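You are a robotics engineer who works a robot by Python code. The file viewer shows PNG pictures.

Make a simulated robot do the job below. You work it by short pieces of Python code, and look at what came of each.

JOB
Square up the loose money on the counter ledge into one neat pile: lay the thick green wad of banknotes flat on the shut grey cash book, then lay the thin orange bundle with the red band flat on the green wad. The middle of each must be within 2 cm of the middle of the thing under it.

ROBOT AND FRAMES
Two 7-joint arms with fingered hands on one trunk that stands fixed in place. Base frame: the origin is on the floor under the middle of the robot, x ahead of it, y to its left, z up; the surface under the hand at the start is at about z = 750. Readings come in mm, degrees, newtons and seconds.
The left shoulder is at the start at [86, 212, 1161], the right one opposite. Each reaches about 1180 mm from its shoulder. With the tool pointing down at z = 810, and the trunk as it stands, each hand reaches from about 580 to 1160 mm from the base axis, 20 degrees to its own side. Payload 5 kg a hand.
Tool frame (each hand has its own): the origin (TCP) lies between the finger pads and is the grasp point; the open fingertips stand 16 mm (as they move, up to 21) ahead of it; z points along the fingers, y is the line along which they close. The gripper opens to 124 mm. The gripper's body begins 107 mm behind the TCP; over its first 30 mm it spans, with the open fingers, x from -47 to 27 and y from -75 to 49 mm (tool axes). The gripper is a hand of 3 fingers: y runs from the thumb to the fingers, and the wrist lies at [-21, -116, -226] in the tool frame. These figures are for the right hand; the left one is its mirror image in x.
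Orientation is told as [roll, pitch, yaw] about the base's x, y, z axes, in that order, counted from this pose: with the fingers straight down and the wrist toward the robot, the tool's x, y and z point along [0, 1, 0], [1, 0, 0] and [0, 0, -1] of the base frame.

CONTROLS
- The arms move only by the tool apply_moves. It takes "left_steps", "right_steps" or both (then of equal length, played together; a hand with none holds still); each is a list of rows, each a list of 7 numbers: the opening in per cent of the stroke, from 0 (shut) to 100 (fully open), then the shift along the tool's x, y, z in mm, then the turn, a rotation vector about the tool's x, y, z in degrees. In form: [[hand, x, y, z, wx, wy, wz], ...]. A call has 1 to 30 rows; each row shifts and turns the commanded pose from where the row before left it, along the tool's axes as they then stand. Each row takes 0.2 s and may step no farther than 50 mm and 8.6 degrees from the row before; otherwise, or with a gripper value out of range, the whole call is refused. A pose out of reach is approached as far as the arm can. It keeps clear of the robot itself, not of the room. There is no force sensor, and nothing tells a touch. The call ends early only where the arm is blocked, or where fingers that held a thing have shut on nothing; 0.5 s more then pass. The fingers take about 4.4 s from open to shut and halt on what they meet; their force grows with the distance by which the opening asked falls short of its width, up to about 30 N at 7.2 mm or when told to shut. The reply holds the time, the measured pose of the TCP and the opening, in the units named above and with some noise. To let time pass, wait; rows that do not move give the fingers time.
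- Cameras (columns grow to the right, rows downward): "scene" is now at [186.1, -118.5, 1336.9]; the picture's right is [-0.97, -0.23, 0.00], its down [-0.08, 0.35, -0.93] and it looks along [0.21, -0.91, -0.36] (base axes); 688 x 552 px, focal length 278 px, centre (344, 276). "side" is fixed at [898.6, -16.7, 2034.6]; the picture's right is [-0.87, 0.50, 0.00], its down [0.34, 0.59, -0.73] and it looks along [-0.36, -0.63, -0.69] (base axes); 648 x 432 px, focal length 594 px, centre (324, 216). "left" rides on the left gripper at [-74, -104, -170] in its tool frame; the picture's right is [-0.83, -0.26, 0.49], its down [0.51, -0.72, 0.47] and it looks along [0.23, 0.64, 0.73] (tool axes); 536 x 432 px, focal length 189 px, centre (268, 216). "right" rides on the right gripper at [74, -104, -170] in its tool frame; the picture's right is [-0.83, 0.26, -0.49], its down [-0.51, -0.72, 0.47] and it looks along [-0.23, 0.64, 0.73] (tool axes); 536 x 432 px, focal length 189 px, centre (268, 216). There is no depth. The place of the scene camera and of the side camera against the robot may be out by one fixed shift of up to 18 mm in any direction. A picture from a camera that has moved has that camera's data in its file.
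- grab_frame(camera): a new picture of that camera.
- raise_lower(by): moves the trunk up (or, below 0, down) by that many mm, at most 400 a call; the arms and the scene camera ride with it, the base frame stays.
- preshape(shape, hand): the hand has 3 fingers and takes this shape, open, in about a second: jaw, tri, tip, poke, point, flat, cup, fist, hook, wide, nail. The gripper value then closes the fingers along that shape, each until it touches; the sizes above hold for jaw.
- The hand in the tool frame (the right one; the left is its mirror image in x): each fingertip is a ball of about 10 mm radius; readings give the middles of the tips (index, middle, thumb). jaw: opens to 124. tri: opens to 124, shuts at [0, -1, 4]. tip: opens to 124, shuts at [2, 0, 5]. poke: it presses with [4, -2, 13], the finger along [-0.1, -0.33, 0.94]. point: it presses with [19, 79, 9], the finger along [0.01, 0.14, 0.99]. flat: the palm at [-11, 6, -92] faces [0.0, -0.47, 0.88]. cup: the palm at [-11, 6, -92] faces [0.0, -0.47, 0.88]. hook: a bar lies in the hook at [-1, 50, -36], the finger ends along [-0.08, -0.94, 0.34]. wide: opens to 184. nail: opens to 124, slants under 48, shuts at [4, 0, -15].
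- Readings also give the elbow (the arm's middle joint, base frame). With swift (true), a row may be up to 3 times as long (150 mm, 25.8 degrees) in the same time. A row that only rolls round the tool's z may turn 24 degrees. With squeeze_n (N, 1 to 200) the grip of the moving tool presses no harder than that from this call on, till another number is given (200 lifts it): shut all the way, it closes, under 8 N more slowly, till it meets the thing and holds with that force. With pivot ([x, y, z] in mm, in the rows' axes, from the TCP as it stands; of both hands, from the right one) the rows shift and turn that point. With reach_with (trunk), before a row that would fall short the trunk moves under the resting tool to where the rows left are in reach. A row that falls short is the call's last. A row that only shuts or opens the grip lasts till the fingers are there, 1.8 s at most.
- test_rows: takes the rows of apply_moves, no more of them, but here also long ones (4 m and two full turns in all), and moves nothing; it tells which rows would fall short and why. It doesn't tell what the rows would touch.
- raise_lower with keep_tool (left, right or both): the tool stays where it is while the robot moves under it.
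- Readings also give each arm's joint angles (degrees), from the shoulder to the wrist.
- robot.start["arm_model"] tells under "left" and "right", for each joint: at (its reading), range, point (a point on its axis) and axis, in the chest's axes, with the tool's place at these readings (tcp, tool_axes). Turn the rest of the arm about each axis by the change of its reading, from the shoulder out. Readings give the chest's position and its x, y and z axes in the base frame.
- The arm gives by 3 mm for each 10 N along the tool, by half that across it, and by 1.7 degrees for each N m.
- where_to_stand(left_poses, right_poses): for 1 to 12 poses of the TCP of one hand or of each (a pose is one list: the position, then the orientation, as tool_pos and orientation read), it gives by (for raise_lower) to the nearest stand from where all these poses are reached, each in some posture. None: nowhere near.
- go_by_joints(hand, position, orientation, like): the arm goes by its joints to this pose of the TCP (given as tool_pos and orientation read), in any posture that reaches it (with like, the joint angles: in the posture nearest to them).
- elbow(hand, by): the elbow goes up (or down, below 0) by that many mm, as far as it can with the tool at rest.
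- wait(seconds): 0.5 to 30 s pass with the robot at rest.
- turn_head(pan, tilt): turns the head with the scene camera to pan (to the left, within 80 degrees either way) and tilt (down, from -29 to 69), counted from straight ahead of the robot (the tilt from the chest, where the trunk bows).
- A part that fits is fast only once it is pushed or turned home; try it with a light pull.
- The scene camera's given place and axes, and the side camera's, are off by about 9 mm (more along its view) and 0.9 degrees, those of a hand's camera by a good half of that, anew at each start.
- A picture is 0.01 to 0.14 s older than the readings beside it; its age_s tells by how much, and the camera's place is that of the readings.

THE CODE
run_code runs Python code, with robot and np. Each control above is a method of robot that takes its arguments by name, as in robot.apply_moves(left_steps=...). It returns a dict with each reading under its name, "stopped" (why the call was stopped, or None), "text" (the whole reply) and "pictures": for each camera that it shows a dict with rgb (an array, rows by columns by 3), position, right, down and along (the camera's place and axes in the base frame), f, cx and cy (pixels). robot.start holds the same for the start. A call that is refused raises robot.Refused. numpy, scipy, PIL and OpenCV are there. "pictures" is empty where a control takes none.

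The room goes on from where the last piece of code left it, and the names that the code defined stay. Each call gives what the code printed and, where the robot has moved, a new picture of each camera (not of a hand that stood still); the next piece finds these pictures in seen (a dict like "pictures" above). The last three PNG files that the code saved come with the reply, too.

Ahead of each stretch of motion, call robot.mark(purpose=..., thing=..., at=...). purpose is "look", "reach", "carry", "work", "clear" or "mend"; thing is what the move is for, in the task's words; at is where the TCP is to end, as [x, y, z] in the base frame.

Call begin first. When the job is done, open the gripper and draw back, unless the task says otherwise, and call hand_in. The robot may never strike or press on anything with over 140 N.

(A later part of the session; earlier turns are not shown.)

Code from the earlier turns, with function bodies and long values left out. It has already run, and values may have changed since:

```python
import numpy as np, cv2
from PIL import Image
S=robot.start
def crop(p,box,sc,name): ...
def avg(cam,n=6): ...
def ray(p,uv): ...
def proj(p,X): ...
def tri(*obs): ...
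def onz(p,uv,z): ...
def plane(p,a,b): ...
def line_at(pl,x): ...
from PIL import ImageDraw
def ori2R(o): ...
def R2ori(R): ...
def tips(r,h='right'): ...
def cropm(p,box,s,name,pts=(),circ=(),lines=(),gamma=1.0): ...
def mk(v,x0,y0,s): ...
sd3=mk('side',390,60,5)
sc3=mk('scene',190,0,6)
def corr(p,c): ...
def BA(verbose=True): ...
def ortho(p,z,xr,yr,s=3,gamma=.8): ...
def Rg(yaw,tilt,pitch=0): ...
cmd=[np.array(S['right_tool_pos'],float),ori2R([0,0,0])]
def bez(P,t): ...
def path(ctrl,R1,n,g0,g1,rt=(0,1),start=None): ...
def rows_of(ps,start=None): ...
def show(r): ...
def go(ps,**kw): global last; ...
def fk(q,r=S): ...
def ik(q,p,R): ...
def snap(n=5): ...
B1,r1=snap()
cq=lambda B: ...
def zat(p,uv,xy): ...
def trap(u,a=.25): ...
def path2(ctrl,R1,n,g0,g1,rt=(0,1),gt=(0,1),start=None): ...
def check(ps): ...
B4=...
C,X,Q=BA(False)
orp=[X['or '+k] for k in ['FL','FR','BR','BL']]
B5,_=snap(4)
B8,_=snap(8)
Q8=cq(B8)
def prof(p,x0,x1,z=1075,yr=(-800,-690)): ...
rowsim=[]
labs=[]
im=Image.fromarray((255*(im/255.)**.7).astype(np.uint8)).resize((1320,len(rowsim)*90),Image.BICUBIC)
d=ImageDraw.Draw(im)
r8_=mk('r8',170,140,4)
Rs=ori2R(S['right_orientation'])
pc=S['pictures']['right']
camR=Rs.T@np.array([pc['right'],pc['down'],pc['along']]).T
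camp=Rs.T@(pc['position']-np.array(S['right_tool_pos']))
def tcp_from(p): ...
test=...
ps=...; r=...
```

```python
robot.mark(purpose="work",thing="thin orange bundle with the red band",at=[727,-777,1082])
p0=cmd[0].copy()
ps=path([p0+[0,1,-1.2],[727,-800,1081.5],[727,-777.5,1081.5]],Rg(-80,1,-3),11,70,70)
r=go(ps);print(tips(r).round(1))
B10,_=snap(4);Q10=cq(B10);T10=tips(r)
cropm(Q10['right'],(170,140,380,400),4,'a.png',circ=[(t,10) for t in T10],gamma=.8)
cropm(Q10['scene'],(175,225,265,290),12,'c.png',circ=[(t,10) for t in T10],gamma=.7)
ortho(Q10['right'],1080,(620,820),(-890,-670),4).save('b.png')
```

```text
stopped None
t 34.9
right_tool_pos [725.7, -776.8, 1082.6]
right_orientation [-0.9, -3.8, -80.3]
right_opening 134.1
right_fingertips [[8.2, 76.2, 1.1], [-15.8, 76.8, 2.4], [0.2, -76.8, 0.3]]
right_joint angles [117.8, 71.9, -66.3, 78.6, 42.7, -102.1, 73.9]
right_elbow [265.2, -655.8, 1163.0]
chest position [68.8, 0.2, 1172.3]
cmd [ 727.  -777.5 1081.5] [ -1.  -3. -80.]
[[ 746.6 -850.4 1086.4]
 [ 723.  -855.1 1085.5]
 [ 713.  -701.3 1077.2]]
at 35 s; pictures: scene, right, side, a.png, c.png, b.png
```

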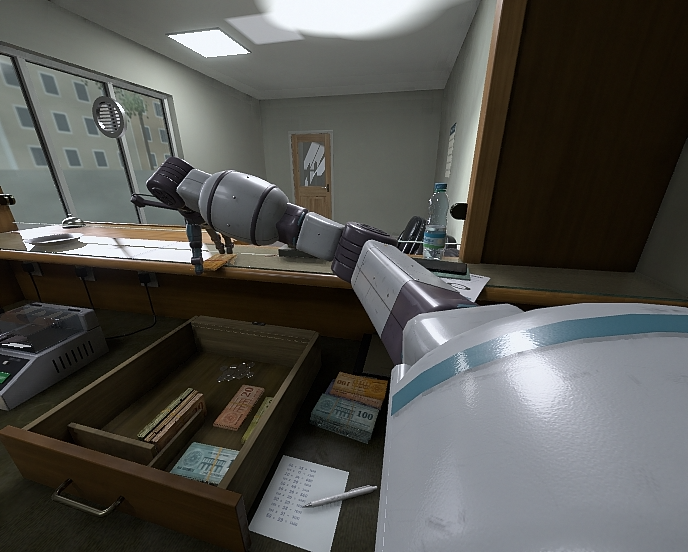

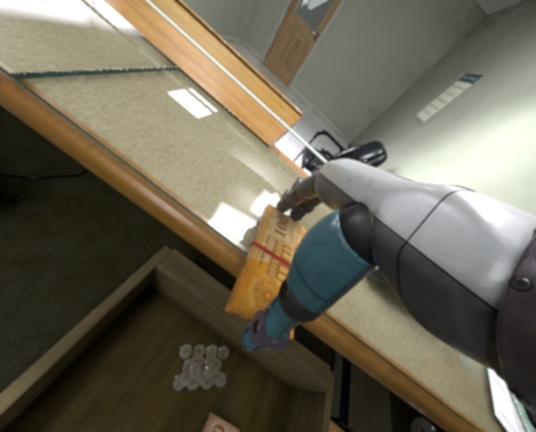

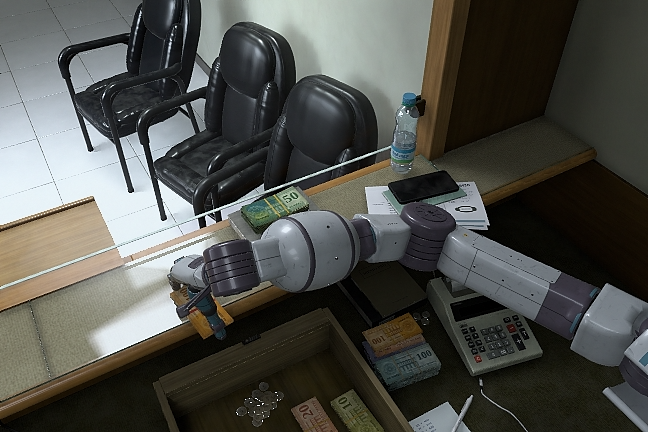

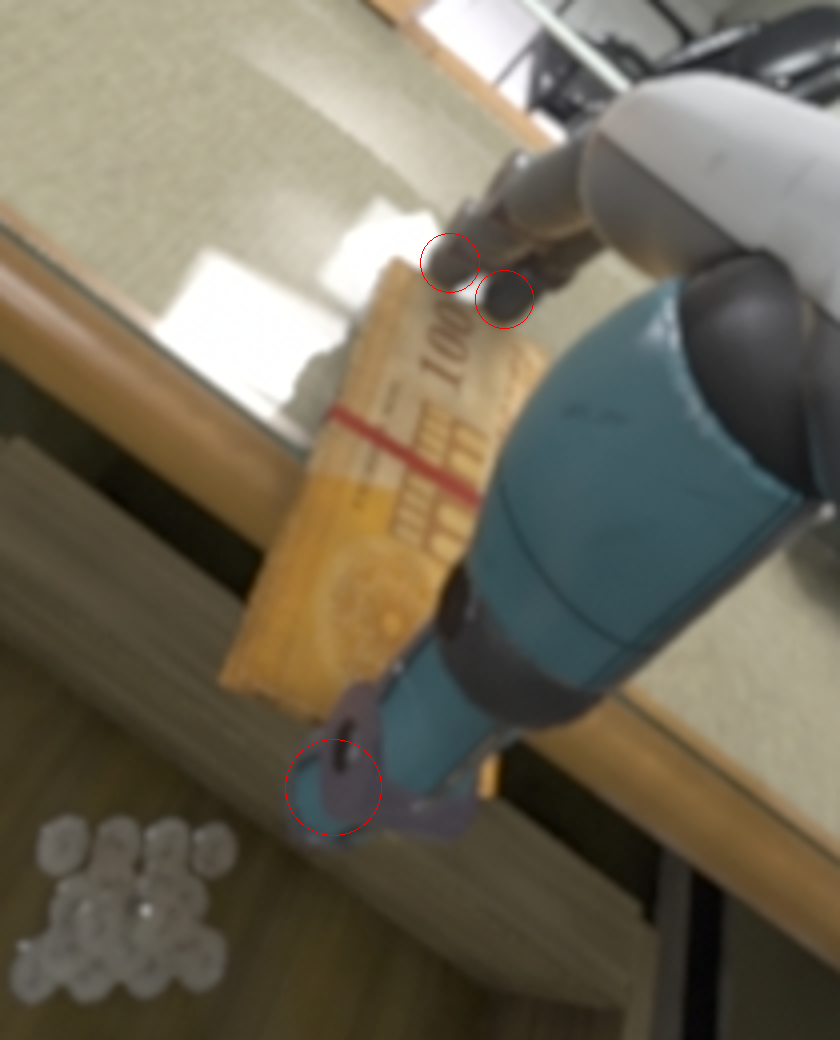

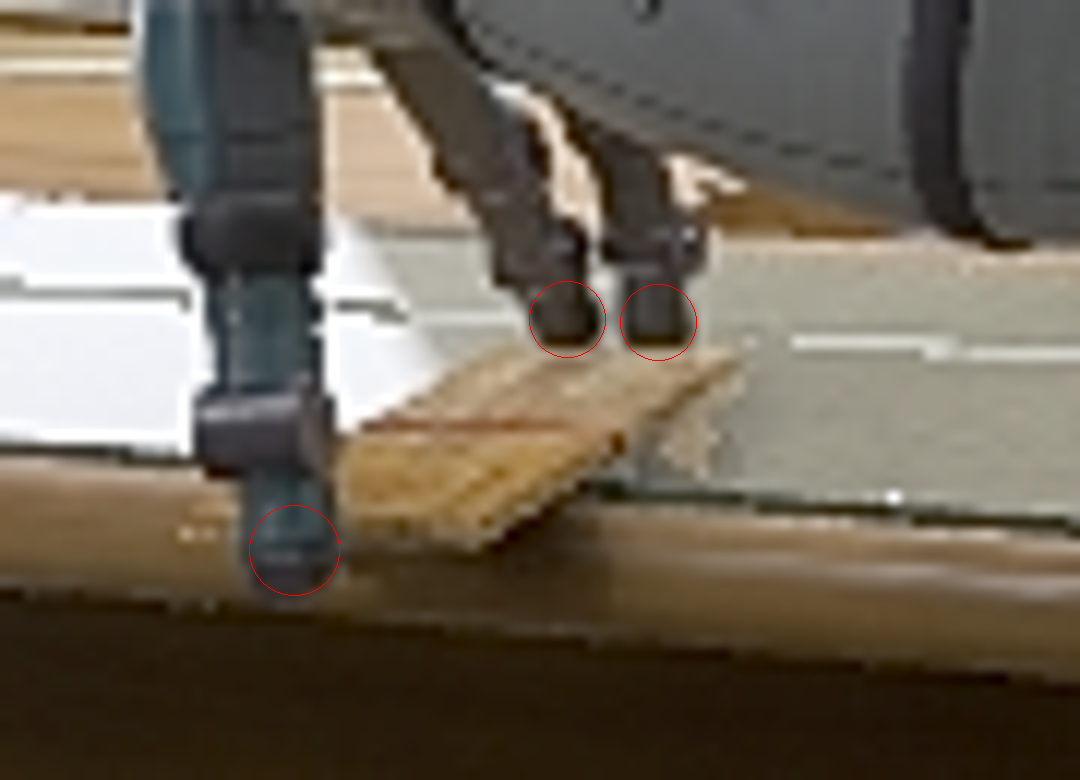

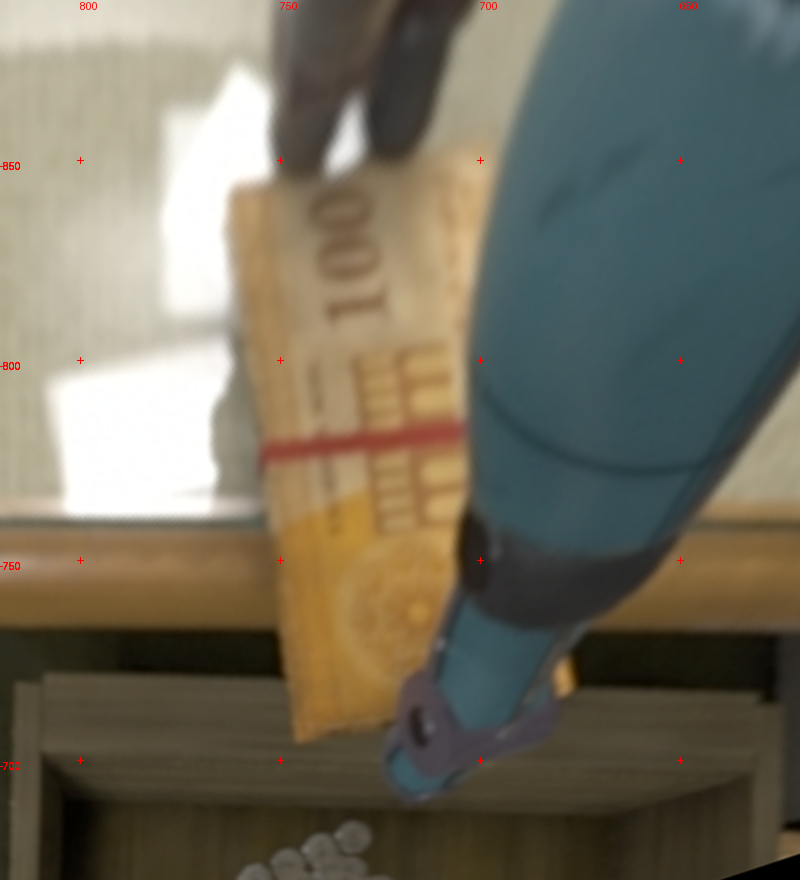

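```python
robot.mark(purpose="clear",thing="thin orange bundle with the red band",at=[727,-777,1082])
r=go([(cmd[0],cmd[1],82)])
if r['stopped'] is None and r['right_opening']>146:
    robot.mark(purpose="reach",thing="thin orange bundle with the red band",at=[714,-737,1085])
    ps=path2([[727,-777,1135],[716,-740,1135],[715,-738,1108]],Rg(9,0,0),20,82,46,rt=(.27,1),gt=(.28,.9))
    check(ps)
    r=go(ps);print(tips(r).round(1))
    B11,_=snap(5);Q11=cq(B11);T11=tips(r)
    cropm(Q11['right'],(170,140,380,400),4,'a.png',circ=[(t,10) for t in T11],gamma=.8)
    cropm(Q11['scene'],(175,225,265,290),12,'c.png',circ=[(t,10) for t in T11],gamma=.7)
    cropm(Q11['side'],(150,250,270,360),9,'b.png',circ=[(t,10) for t in T11],gamma=.8)
```

```text
stopped None
t 36.2
right_tool_pos [726.0, -776.2, 1080.7]
right_orientation [-0.9, -3.2, -80.1]
right_opening 150.3
right_fingertips [[8.1, 85.5, -4.4], [-16.7, 85.0, -4.6], [-1.2, -86.6, -5.3]]
right_joint angles [117.7, 71.9, -66.2, 78.4, 43.2, -102.1, 73.7]
right_elbow [266.2, -657.6, 1163.3]
chest position [69.0, -0.0, 1172.3]
cmd [ 727.  -777.5 1081.5] [ -1.  -3. -80.]
[ 727. -777. 1082.] [ -1.  -3. -80.] 82 hand miny -890.0 minz 1071.0 wrist -715.0 step 1.0 0.0
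[ 727. -777. 1084.] [ -1.  -3. -80.] 82 hand miny -890.0 minz 1073.0 wrist -715.0 step 2.0 0.0
[ 727. -777. 1086.] [ -1.  -3. -80.] 82 hand miny -890.0 minz 1075.0 wrist -715.0 step 2.0 0.0
[ 727. -777. 1089.] [ -1.  -3. -80.] 82 hand miny -890.0 minz 1078.0 wrist -714.0 step 3.0 0.0
[ 727. -777. 1094.] [ -1.  -3. -80.] 82 hand miny -890.0 minz 1083.0 wrist -714.0 step 4.0 0.0
[ 727. -776. 1098.] [ -1.  -3. -80.] 82 hand miny -889.0 minz 1087.0 wrist -713.0 step 5.0 0.4
[ 726. -775. 1104.] [ -1.  -3. -77.] 81 hand miny -888.0 minz 1093.0 wrist -714.0 step 6.0 2.5
[ 726. -773. 1109.] [ -1.  -3. -72.] 78 hand miny -886.0 minz 1099.0 wrist -717.0 step 6.0 4.7
[ 725. -770. 1115.] [ -1.  -2. -66.] 75 hand miny -882.0 minz 1105.0 wrist -722.0 step 6.0 6.9
[ 724. -766. 1120.] [ -1.  -2. -57.] 71 hand miny -875.0 minz 1110.0 wrist -730.0 step 6.0 8.1
[ 722. -761. 1124.] [ -1.  -2. -49.] 67 hand miny -865.0 minz 1115.0 wrist -738.0 step 6.0 8.1
[ 720. -755. 1126.] [ -1.  -2. -41.] 63 hand miny -851.0 minz 1117.0 wrist -747.0 step 6.0 8.1
[ 719. -750. 1125.] [ -1.  -1. -33.] 59 hand miny -836.0 minz 1118.0 wrist -758.0 step 6.0 8.1
[ 717. -745. 1123.] [ -1.  -1. -25.] 55 hand miny -820.0 minz 1116.0 wrist -770.0 step 5.0 8.1
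[ 716. -742. 1119.] [ -1.  -1. -17.] 52 hand miny -804.0 minz 1113.0 wrist -785.0 step 5.0 8.1
[ 716. -740. 1116.] [-1. -0. -9.] 48 hand miny -788.0 minz 1110.0 wrist -801.0 step 4.0 8.1
[ 715. -739. 1112.] [-0. -0. -1.] 47 hand miny -773.0 minz 1107.0 wrist -816.0 step 3.0 7.7
[ 715. -738. 1110.] [-0. -0.  5.] 46 hand miny -778.0 minz 1105.0 wrist -828.0 step 2.0 5.6
[ 715. -738. 1109.] [-0. -0.  8.] 46 hand miny -784.0 minz 1103.0 wrist -835.0 step 2.0 3.3
[ 715. -738. 1108.] [0. 0. 9.] 46 hand miny -786.0 minz 1103.0 wrist -837.0 step 1.0 1.1
stopped None
t 40.6
right_tool_pos [713.2, -737.6, 1107.4]
right_orientation [-0.1, -0.2, 8.7]
right_opening 83.6
right_fingertips [[6.6, 51.6, 5.5], [-15.2, 51.7, 5.5], [-0.8, -53.0, 2.7]]
right_joint angles [115.7, 79.5, -59.0, 72.8, 91.8, -77.2, -16.7]
right_elbow [206.0, -676.3, 1165.1]
chest position [69.0, -0.1, 1172.2]
cmd [ 715. -738. 1108.] [0. 0. 9.]
[[ 763.2 -723.3 1102.1]
 [ 766.6 -744.8 1102.1]
 [ 660.9 -746.4 1104.5]]
at 41 s; pictures: scene, right, side, a.png, c.png, b.png
```

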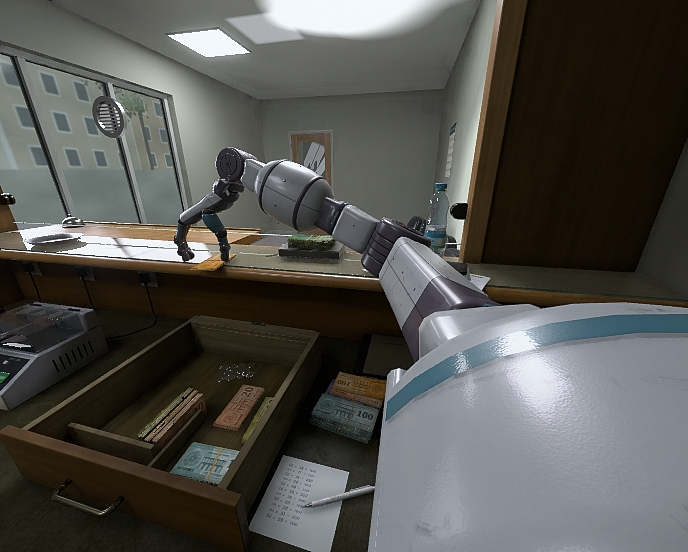

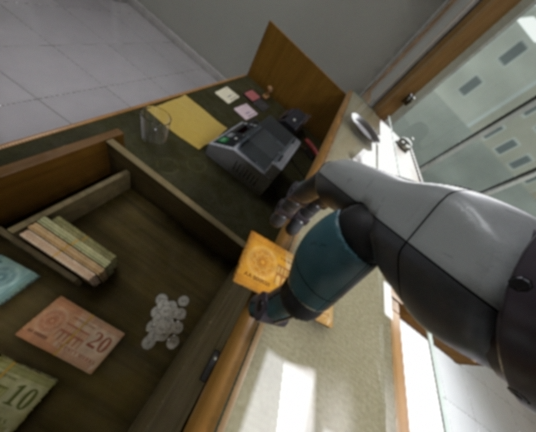

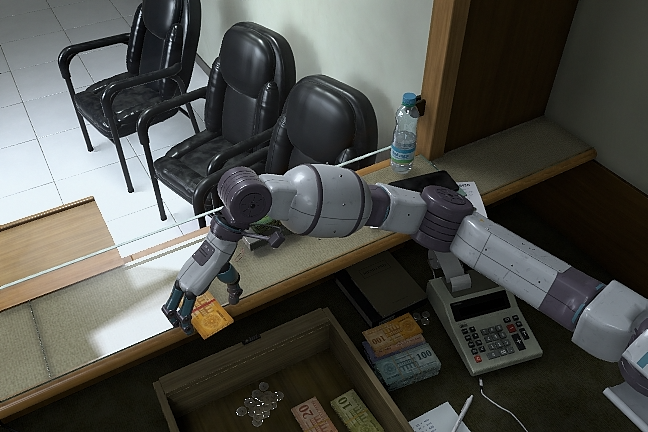

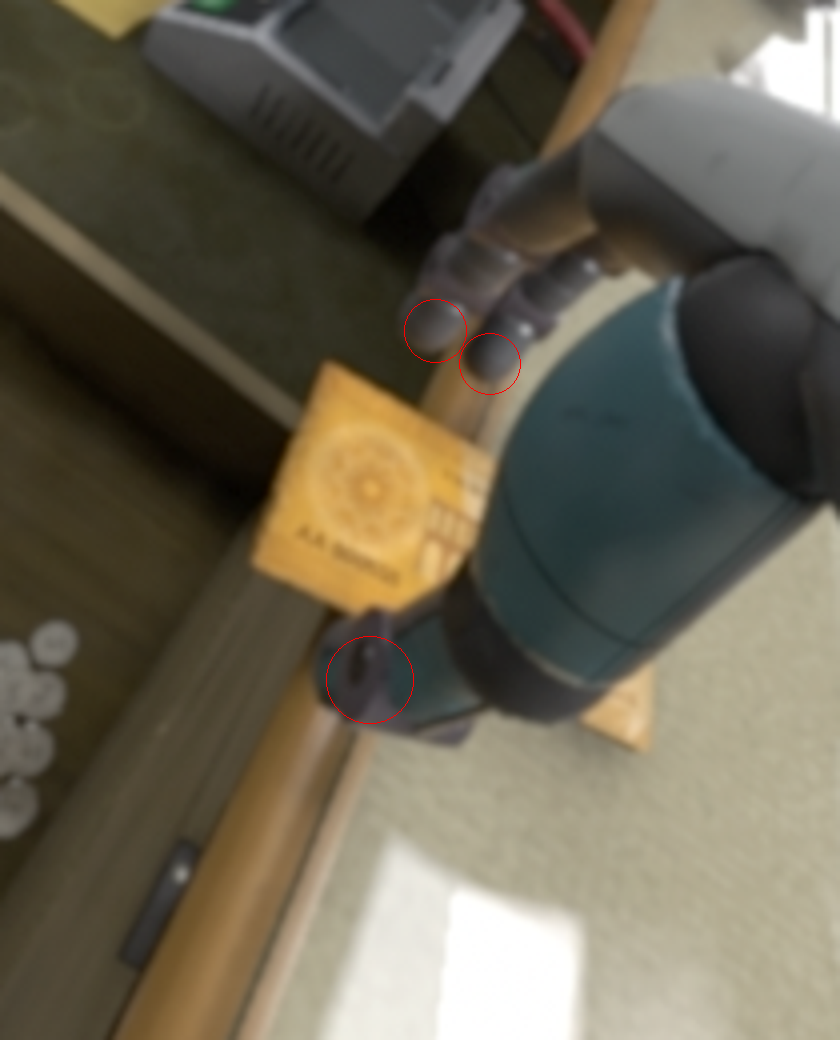

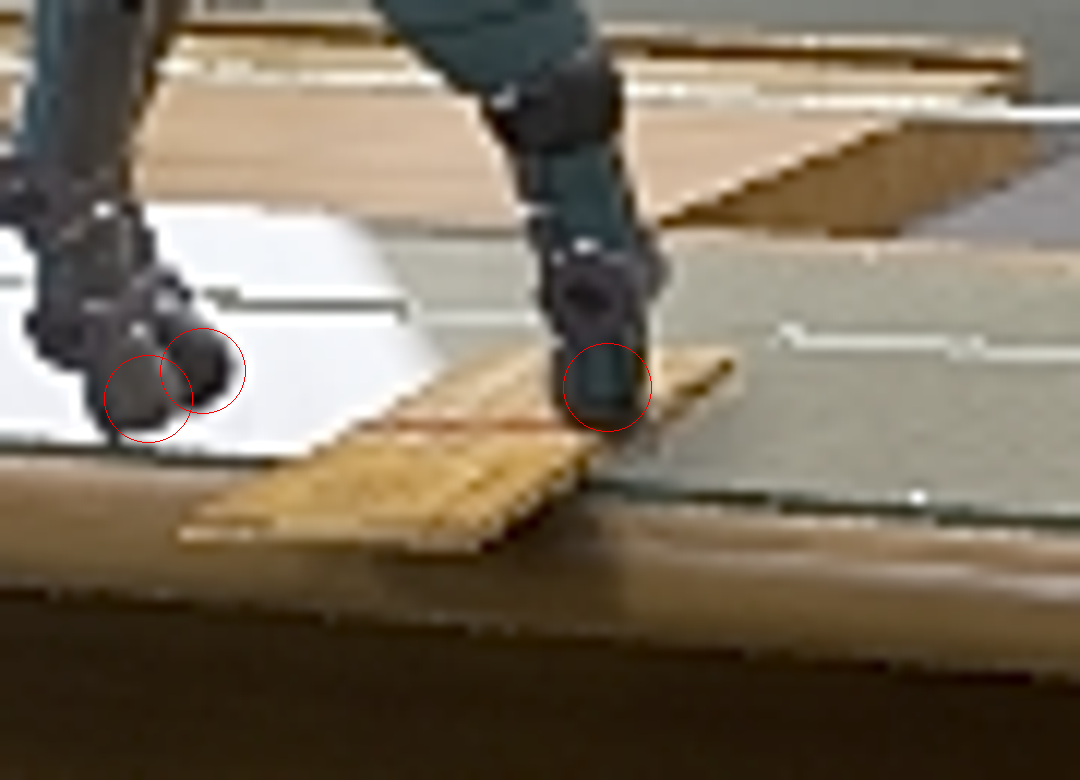

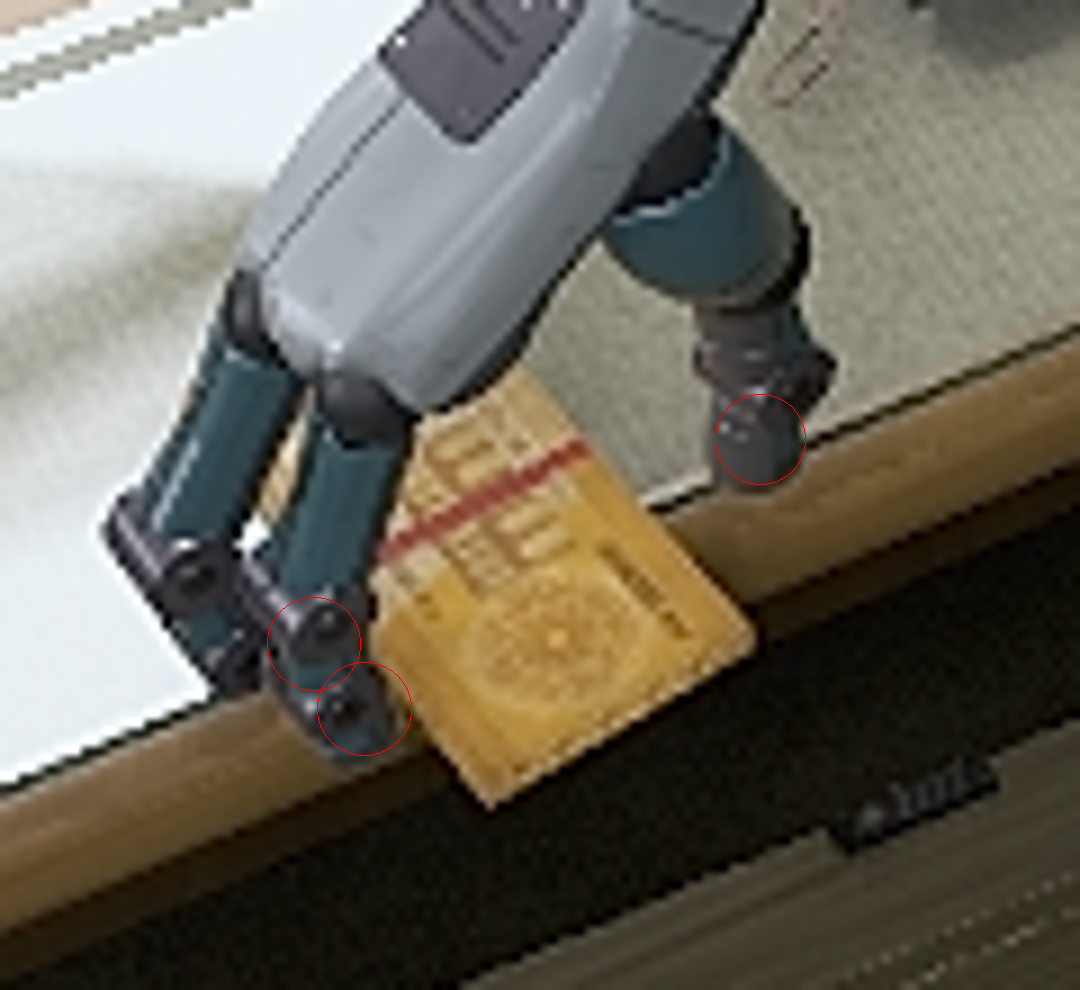

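```python
rr=lambda u,v:(Q11['right'],(170+u/4,140+v/4));cc=lambda u,v:(Q11['scene'],(175+u/12,225+v/12));ss=lambda u,v:(Q11['side'],(150+u/9,250+v/9))
pm=np.array(last['right_tool_pos']);Rm=ori2R(last['right_orientation']);print(tcp_from(B11['right']))
for nm,ob in dict(FL=[rr(328,358),ss(490,798),cc(180,524)],FR=[rr(254,562),ss(757,636),cc(484,538)],BR=[rr(648,750),cc(738,350)],rose=[rr(371,488),ss(557,638)],bandR=[ss(586,445),cc(615,428)],idx=[rr(436,325),cc(138,395)],mid=[rr(491,355),cc(198,368)],th=[ss(757,447),cc(600,385)]).items():
    P_,e=tri(*ob);print(nm,P_,e,(Rm.T@(P_-pm)).round(1), onz(ob[0][0],ob[0][1],1080).round(1))
for nm,uv in dict(PIPi=(320,622),DIPi=(343,710),PIPm=(193,575),DIPm=(232,668)).items():
    o,d=ray(*ss(*uv));x0=20 if nm[-1]=='i' else -4
    ol,dl=Rm.T@(o-pm),Rm.T@d;print(nm,(ol+dl*(x0-ol[0])/dl[0]).round(1))
cropm(Q10['side'],(220,175,340,255),9,'a.png',pts=[X['book '+k] for k in ['FL','FR','BR','BL']],gamma=.7)
cropm(Q11['scene'],(270,222,352,270),14,'b.png',pts=[X['book '+k] for k in ['FL','FR','BR','BL']],gamma=.7)
cropm(Q11['scene'],(160,170,260,280),9,'c.png',gamma=.6)
```

```text
(array([ 715.4, -739. , 1107.9]), array([ 0.1, -0.1,  8.6]))
FL [ 744.8 -703.2 1080.5] [1.5, 1.2, 1.2] [29.3 36.3 27. ] [ 745.3 -701.8 1080. ]
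FR [ 677.6 -715.8 1077.9] [1.7, 0.9, 1.5] [ 27.  -32.   29.3] [ 677.8 -714.  1080. ]
BR [ 698.9 -851.4 1080.3] [0.6, 0.6] [-110.3  -31.4   27.2] [ 699.4 -851.3 1080. ]
rose [ 716.4 -734.6 1081.3] [1.2, 1.2] [ 2.5  3.5 26.1] [ 716.3 -733.9 1080. ]
bandR [ 689.7 -784.7 1080.3] [0.6, 0.6] [-43.  -30.4  27.1] [ 690.  -784.3 1080. ]
idx [ 764.5 -722.1 1103.2] [0.2, 0.2] [ 7.6 53.   4.4] [ 786.4 -728.9 1080. ]
mid [ 767.6 -743.6 1103.5] [0.8, 0.8] [-14.2  52.9   4.1] [ 791.6 -753.1 1080. ]
th [ 662.3 -745.  1105. ] [0.5, 0.5] [  0.4 -51.4   2.2] [ 656.4 -764.2 1080. ]
PIPi [ 20.   61.2 -46.5]
DIPi [ 20.   60.8 -16.3]
PIPm [ -4.   76.5 -50.1]
DIPm [ -4.   73.6 -16.2]
at 41 s; pictures: a.png, b.png, c.png
```

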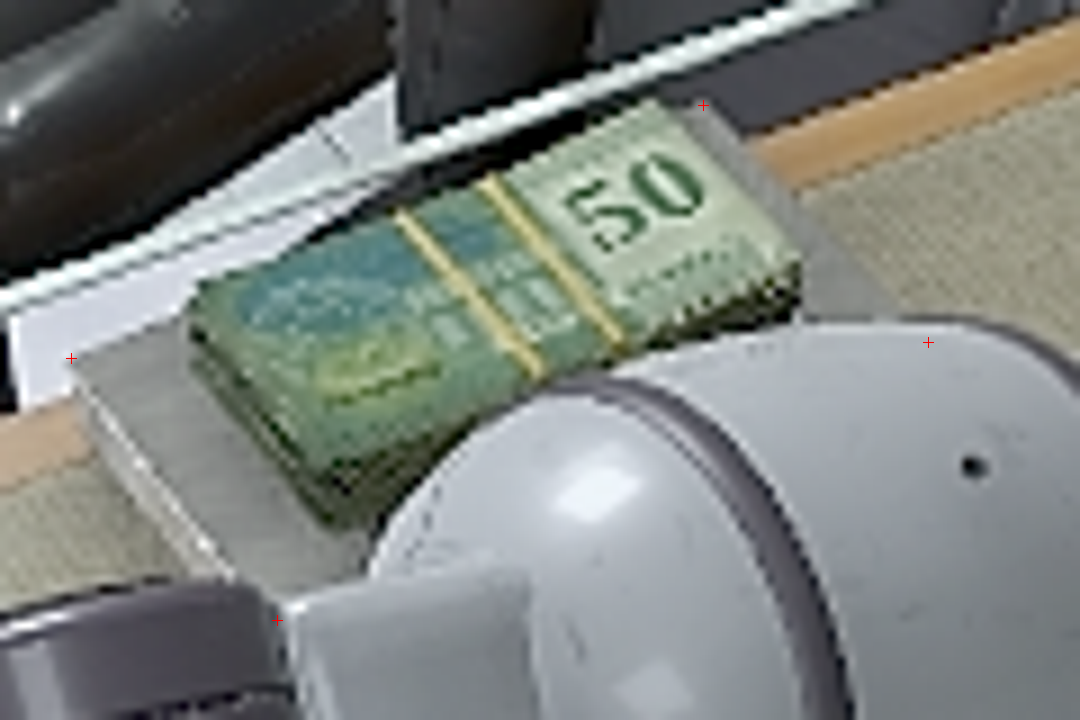

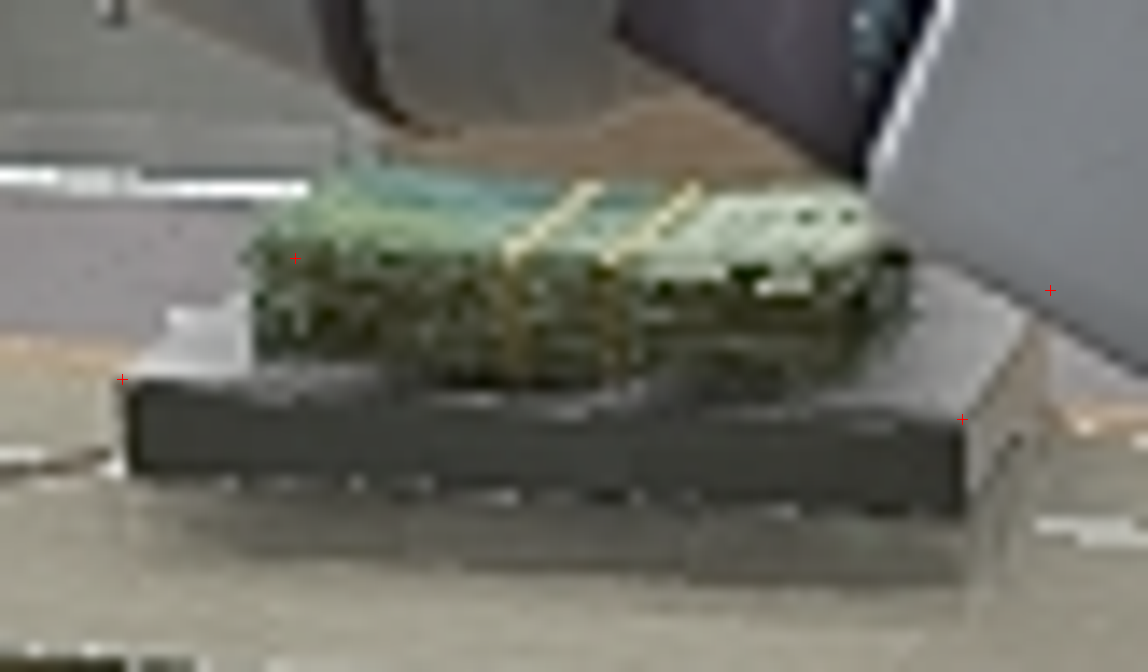

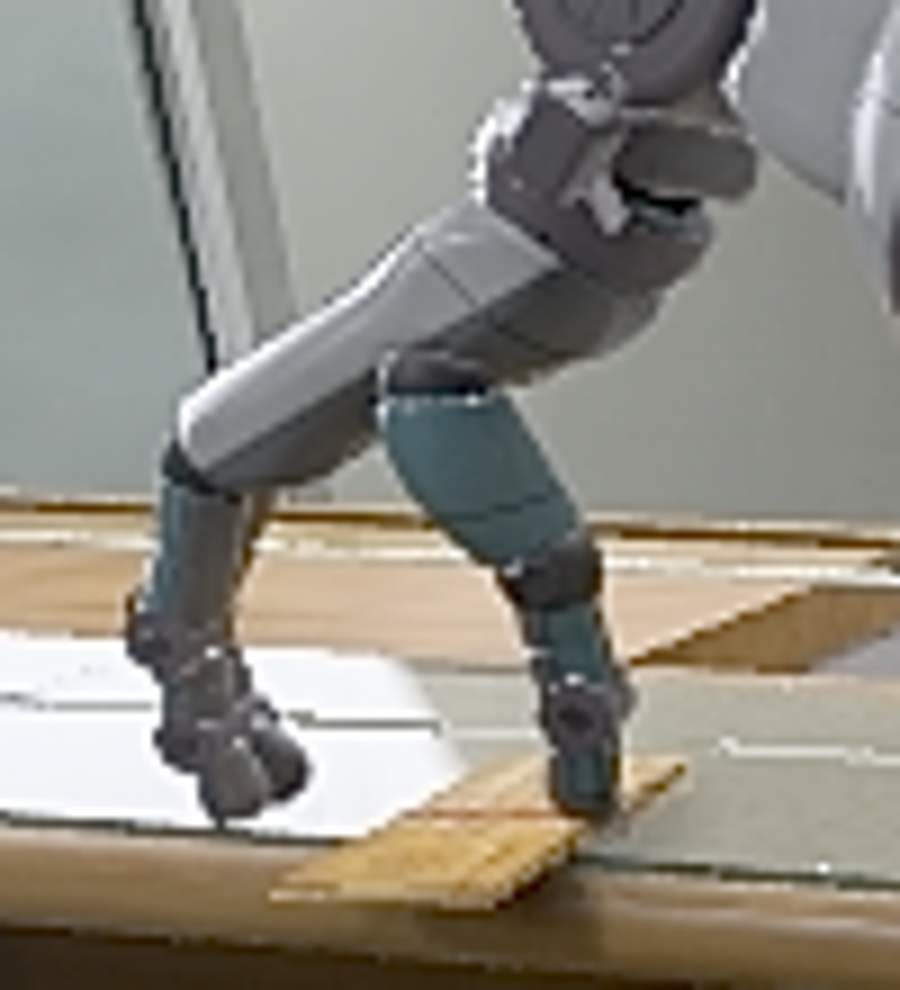

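```python
robot.mark(purpose="reach",thing="thin orange bundle with the red band",at=[715,-738,1082])
ps=path([[715.8,-738.3,1082.3]],Rg(9,0,-1.2),5,46,44)
ps.append((ps[-1][0],ps[-1][1],44))
ps.append((ps[-1][0],ps[-1][1],0))
r=go(ps,squeeze_n=14);print(tips(r).round(1))
B12,_=snap(5);Q12=cq(B12);T12=tips(r)
cropm(Q12['right'],(190,160,350,350),6,'a.png',circ=[(t,10) for t in T12],gamma=.8)
cropm(Q12['scene'],(175,225,265,290),12,'c.png',circ=[(t,10) for t in T12],gamma=.7)
cropm(Q12['side'],(150,250,270,360),9,'b.png',circ=[(t,10) for t in T12],gamma=.8)
s7=lambda u,v:(Q10['side'],(220+u/9,175+v/9));c7=lambda u,v:(Q11['scene'],(270+u/14,222+v/14))
for nm,ob in dict(band1f=[s7(537,372),c7(507,255)],band2f=[s7(622,343),c7(607,260)],band1b=[s7(400,214),c7(595,184)],band2b=[s7(487,180),c7(700,187)]).items():print(nm,tri(*ob))
```

```text
stopped None
t 43.7
right_tool_pos [714.0, -737.0, 1082.7]
right_orientation [-0.2, -0.9, 9.1]
right_opening 59.0
right_fingertips [[8.5, 35.7, 5.2], [-15.2, 38.4, 4.9], [0.2, -44.2, 2.7]]
right_joint angles [112.7, 80.8, -59.2, 73.9, 93.4, -73.9, -17.4]
right_elbow [193.7, -680.3, 1161.9]
chest position [68.5, 0.4, 1172.2]
cmd [ 715.8 -738.3 1082.3] [-0.  -1.2  9. ]
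[[ 748.  -723.  1078. ]
 [ 754.4 -745.9 1078.5]
 [ 670.4 -743.8 1079.3]]
band1f (array([ 481.5, -896.1, 1125.6]), [0.2, 0.2])
band2f (array([ 458.1, -894.8, 1125.9]), [0.1, 0.1])
band1b (array([ 484.9, -966.8, 1125.7]), [0.2, 0.2])
band2b (array([ 459.4, -967.5, 1125.9]), [0.1, 0.1])
at 44 s; pictures: scene, right, side, a.png, c.png, b.png
```

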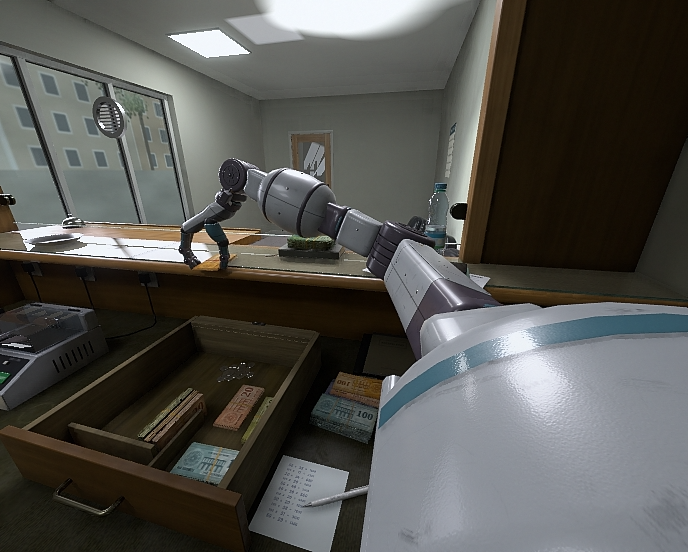

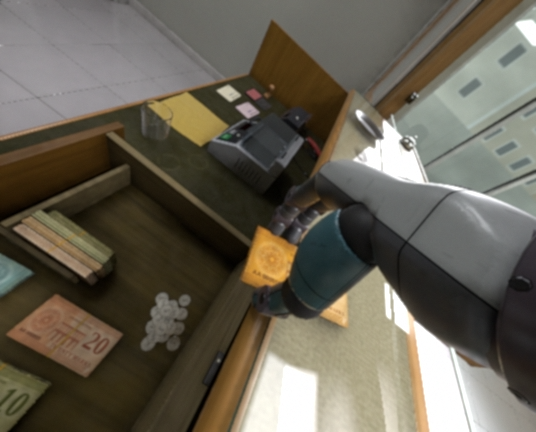

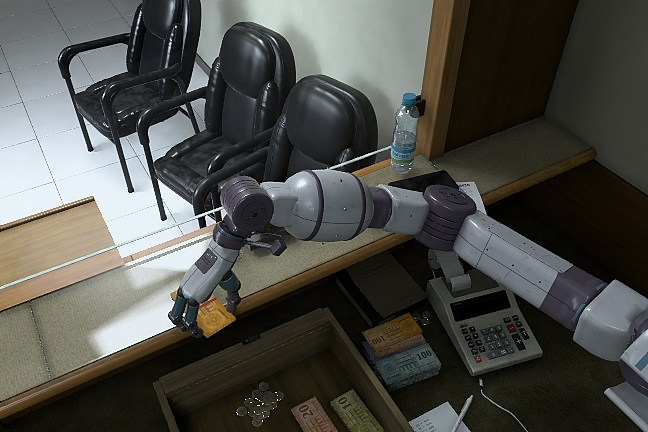

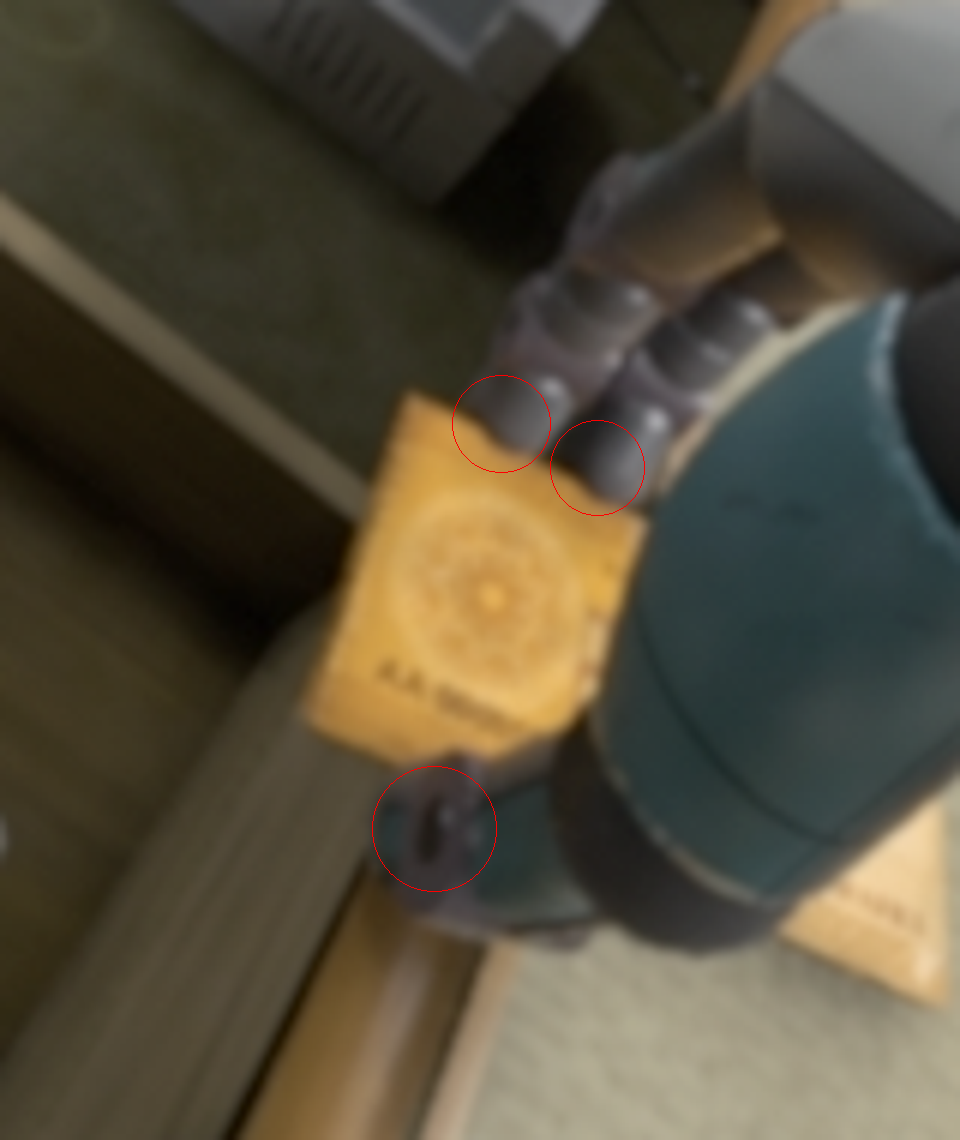

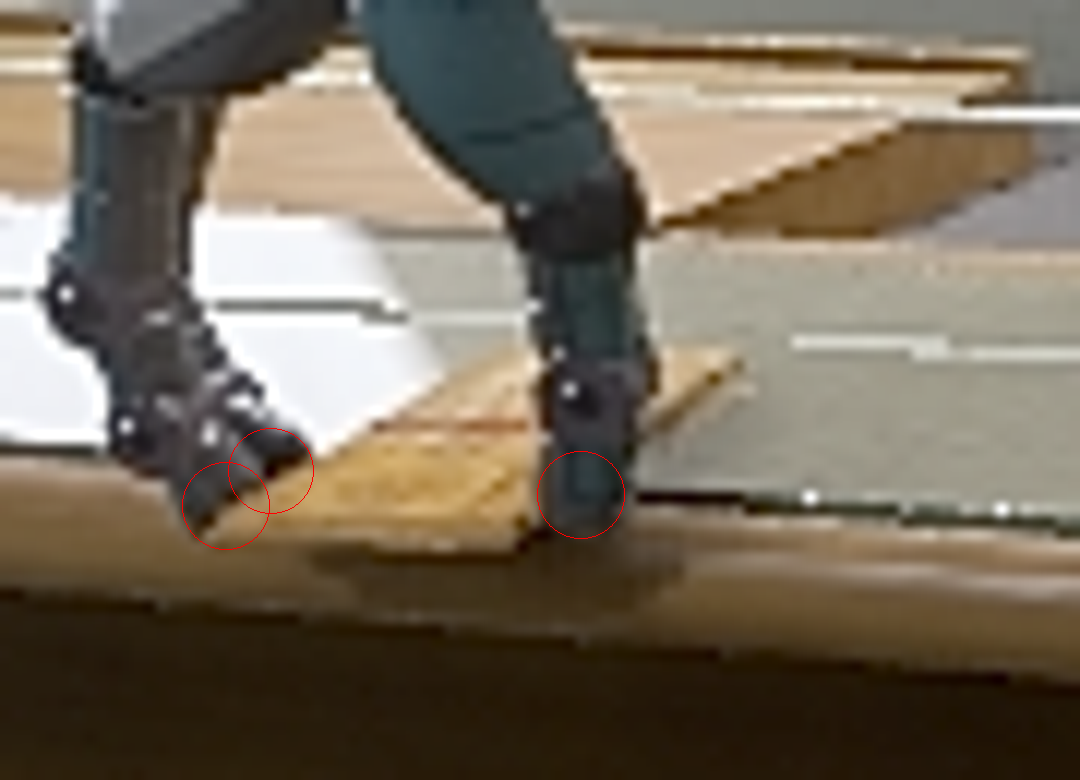

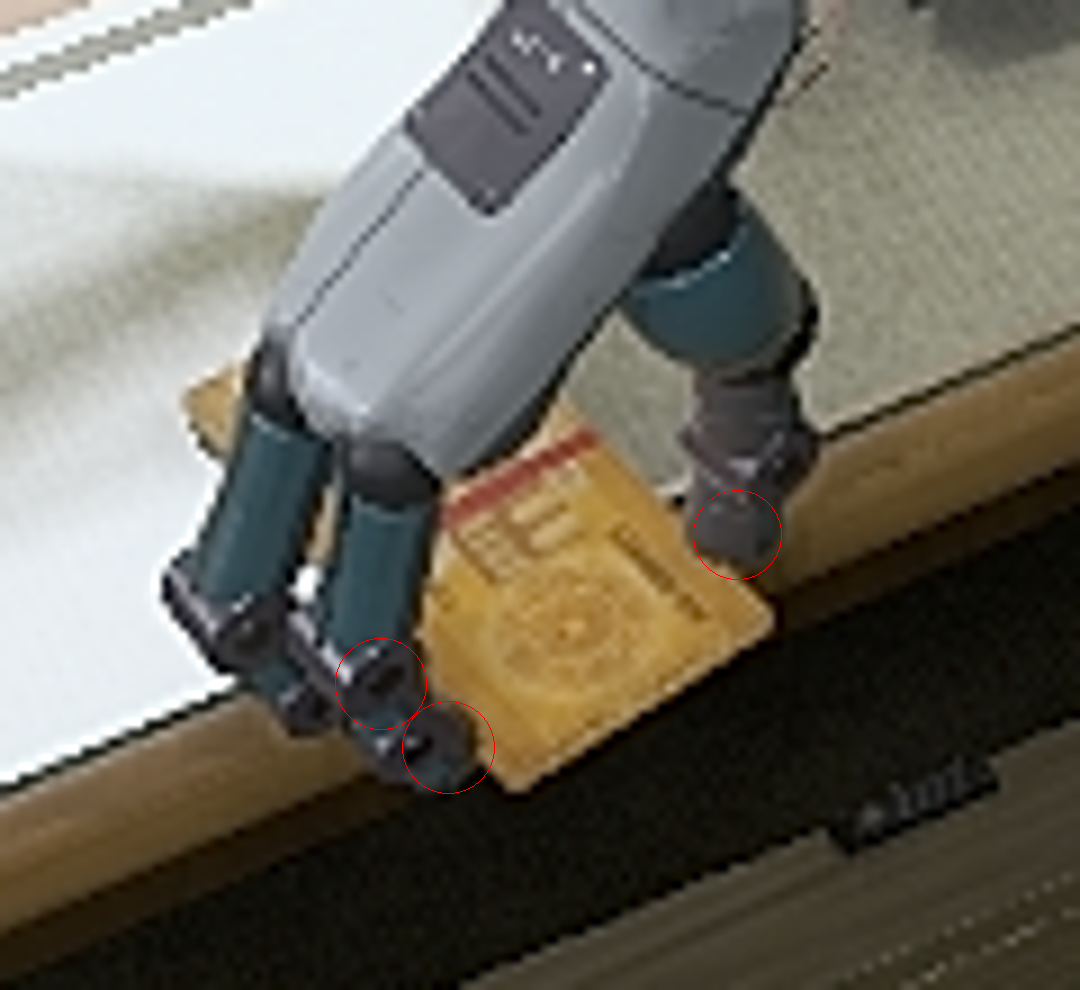

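```python
robot.mark(purpose="carry",thing="thin orange bundle with the red band",at=[515,-918,1138])
p0=cmd[0].copy()
ps=path([p0+[0,0,18],p0+[-3,-6,20],p0+[-12,-28,24]],cmd[1],8,0,0)
r=go(ps);print(tips(r).round(1))
B13,_=snap(4);Q13=cq(B13);T13=tips(r)
cropm(Q13['right'],(190,160,370,350),6,'a.png',gamma=.8)
cropm(Q13['scene'],(175,215,265,280),12,'c.png',gamma=.7)
cropm(Q13['side'],(150,230,270,340),9,'b.png',gamma=.8)
```

```text
stopped None
t 45.8
right_tool_pos [704.1, -763.9, 1107.0]
right_orientation [0.0, -1.2, 9.2]
right_opening 58.8
right_fingertips [[8.5, 35.7, 5.2], [-15.2, 38.4, 4.9], [0.2, -44.2, 2.7]]
right_joint angles [114.2, 80.5, -57.2, 70.0, 93.5, -77.0, -20.9]
right_elbow [195.8, -680.4, 1165.0]
chest position [69.1, -0.1, 1172.2]
cmd [ 703.8 -766.3 1106.3] [-0.  -1.2  9. ]
[[ 738.1 -749.8 1102.5]
 [ 744.5 -772.7 1102.9]
 [ 660.5 -770.8 1103.4]]
at 46 s; pictures: scene, right, side, a.png, c.png, b.png
```

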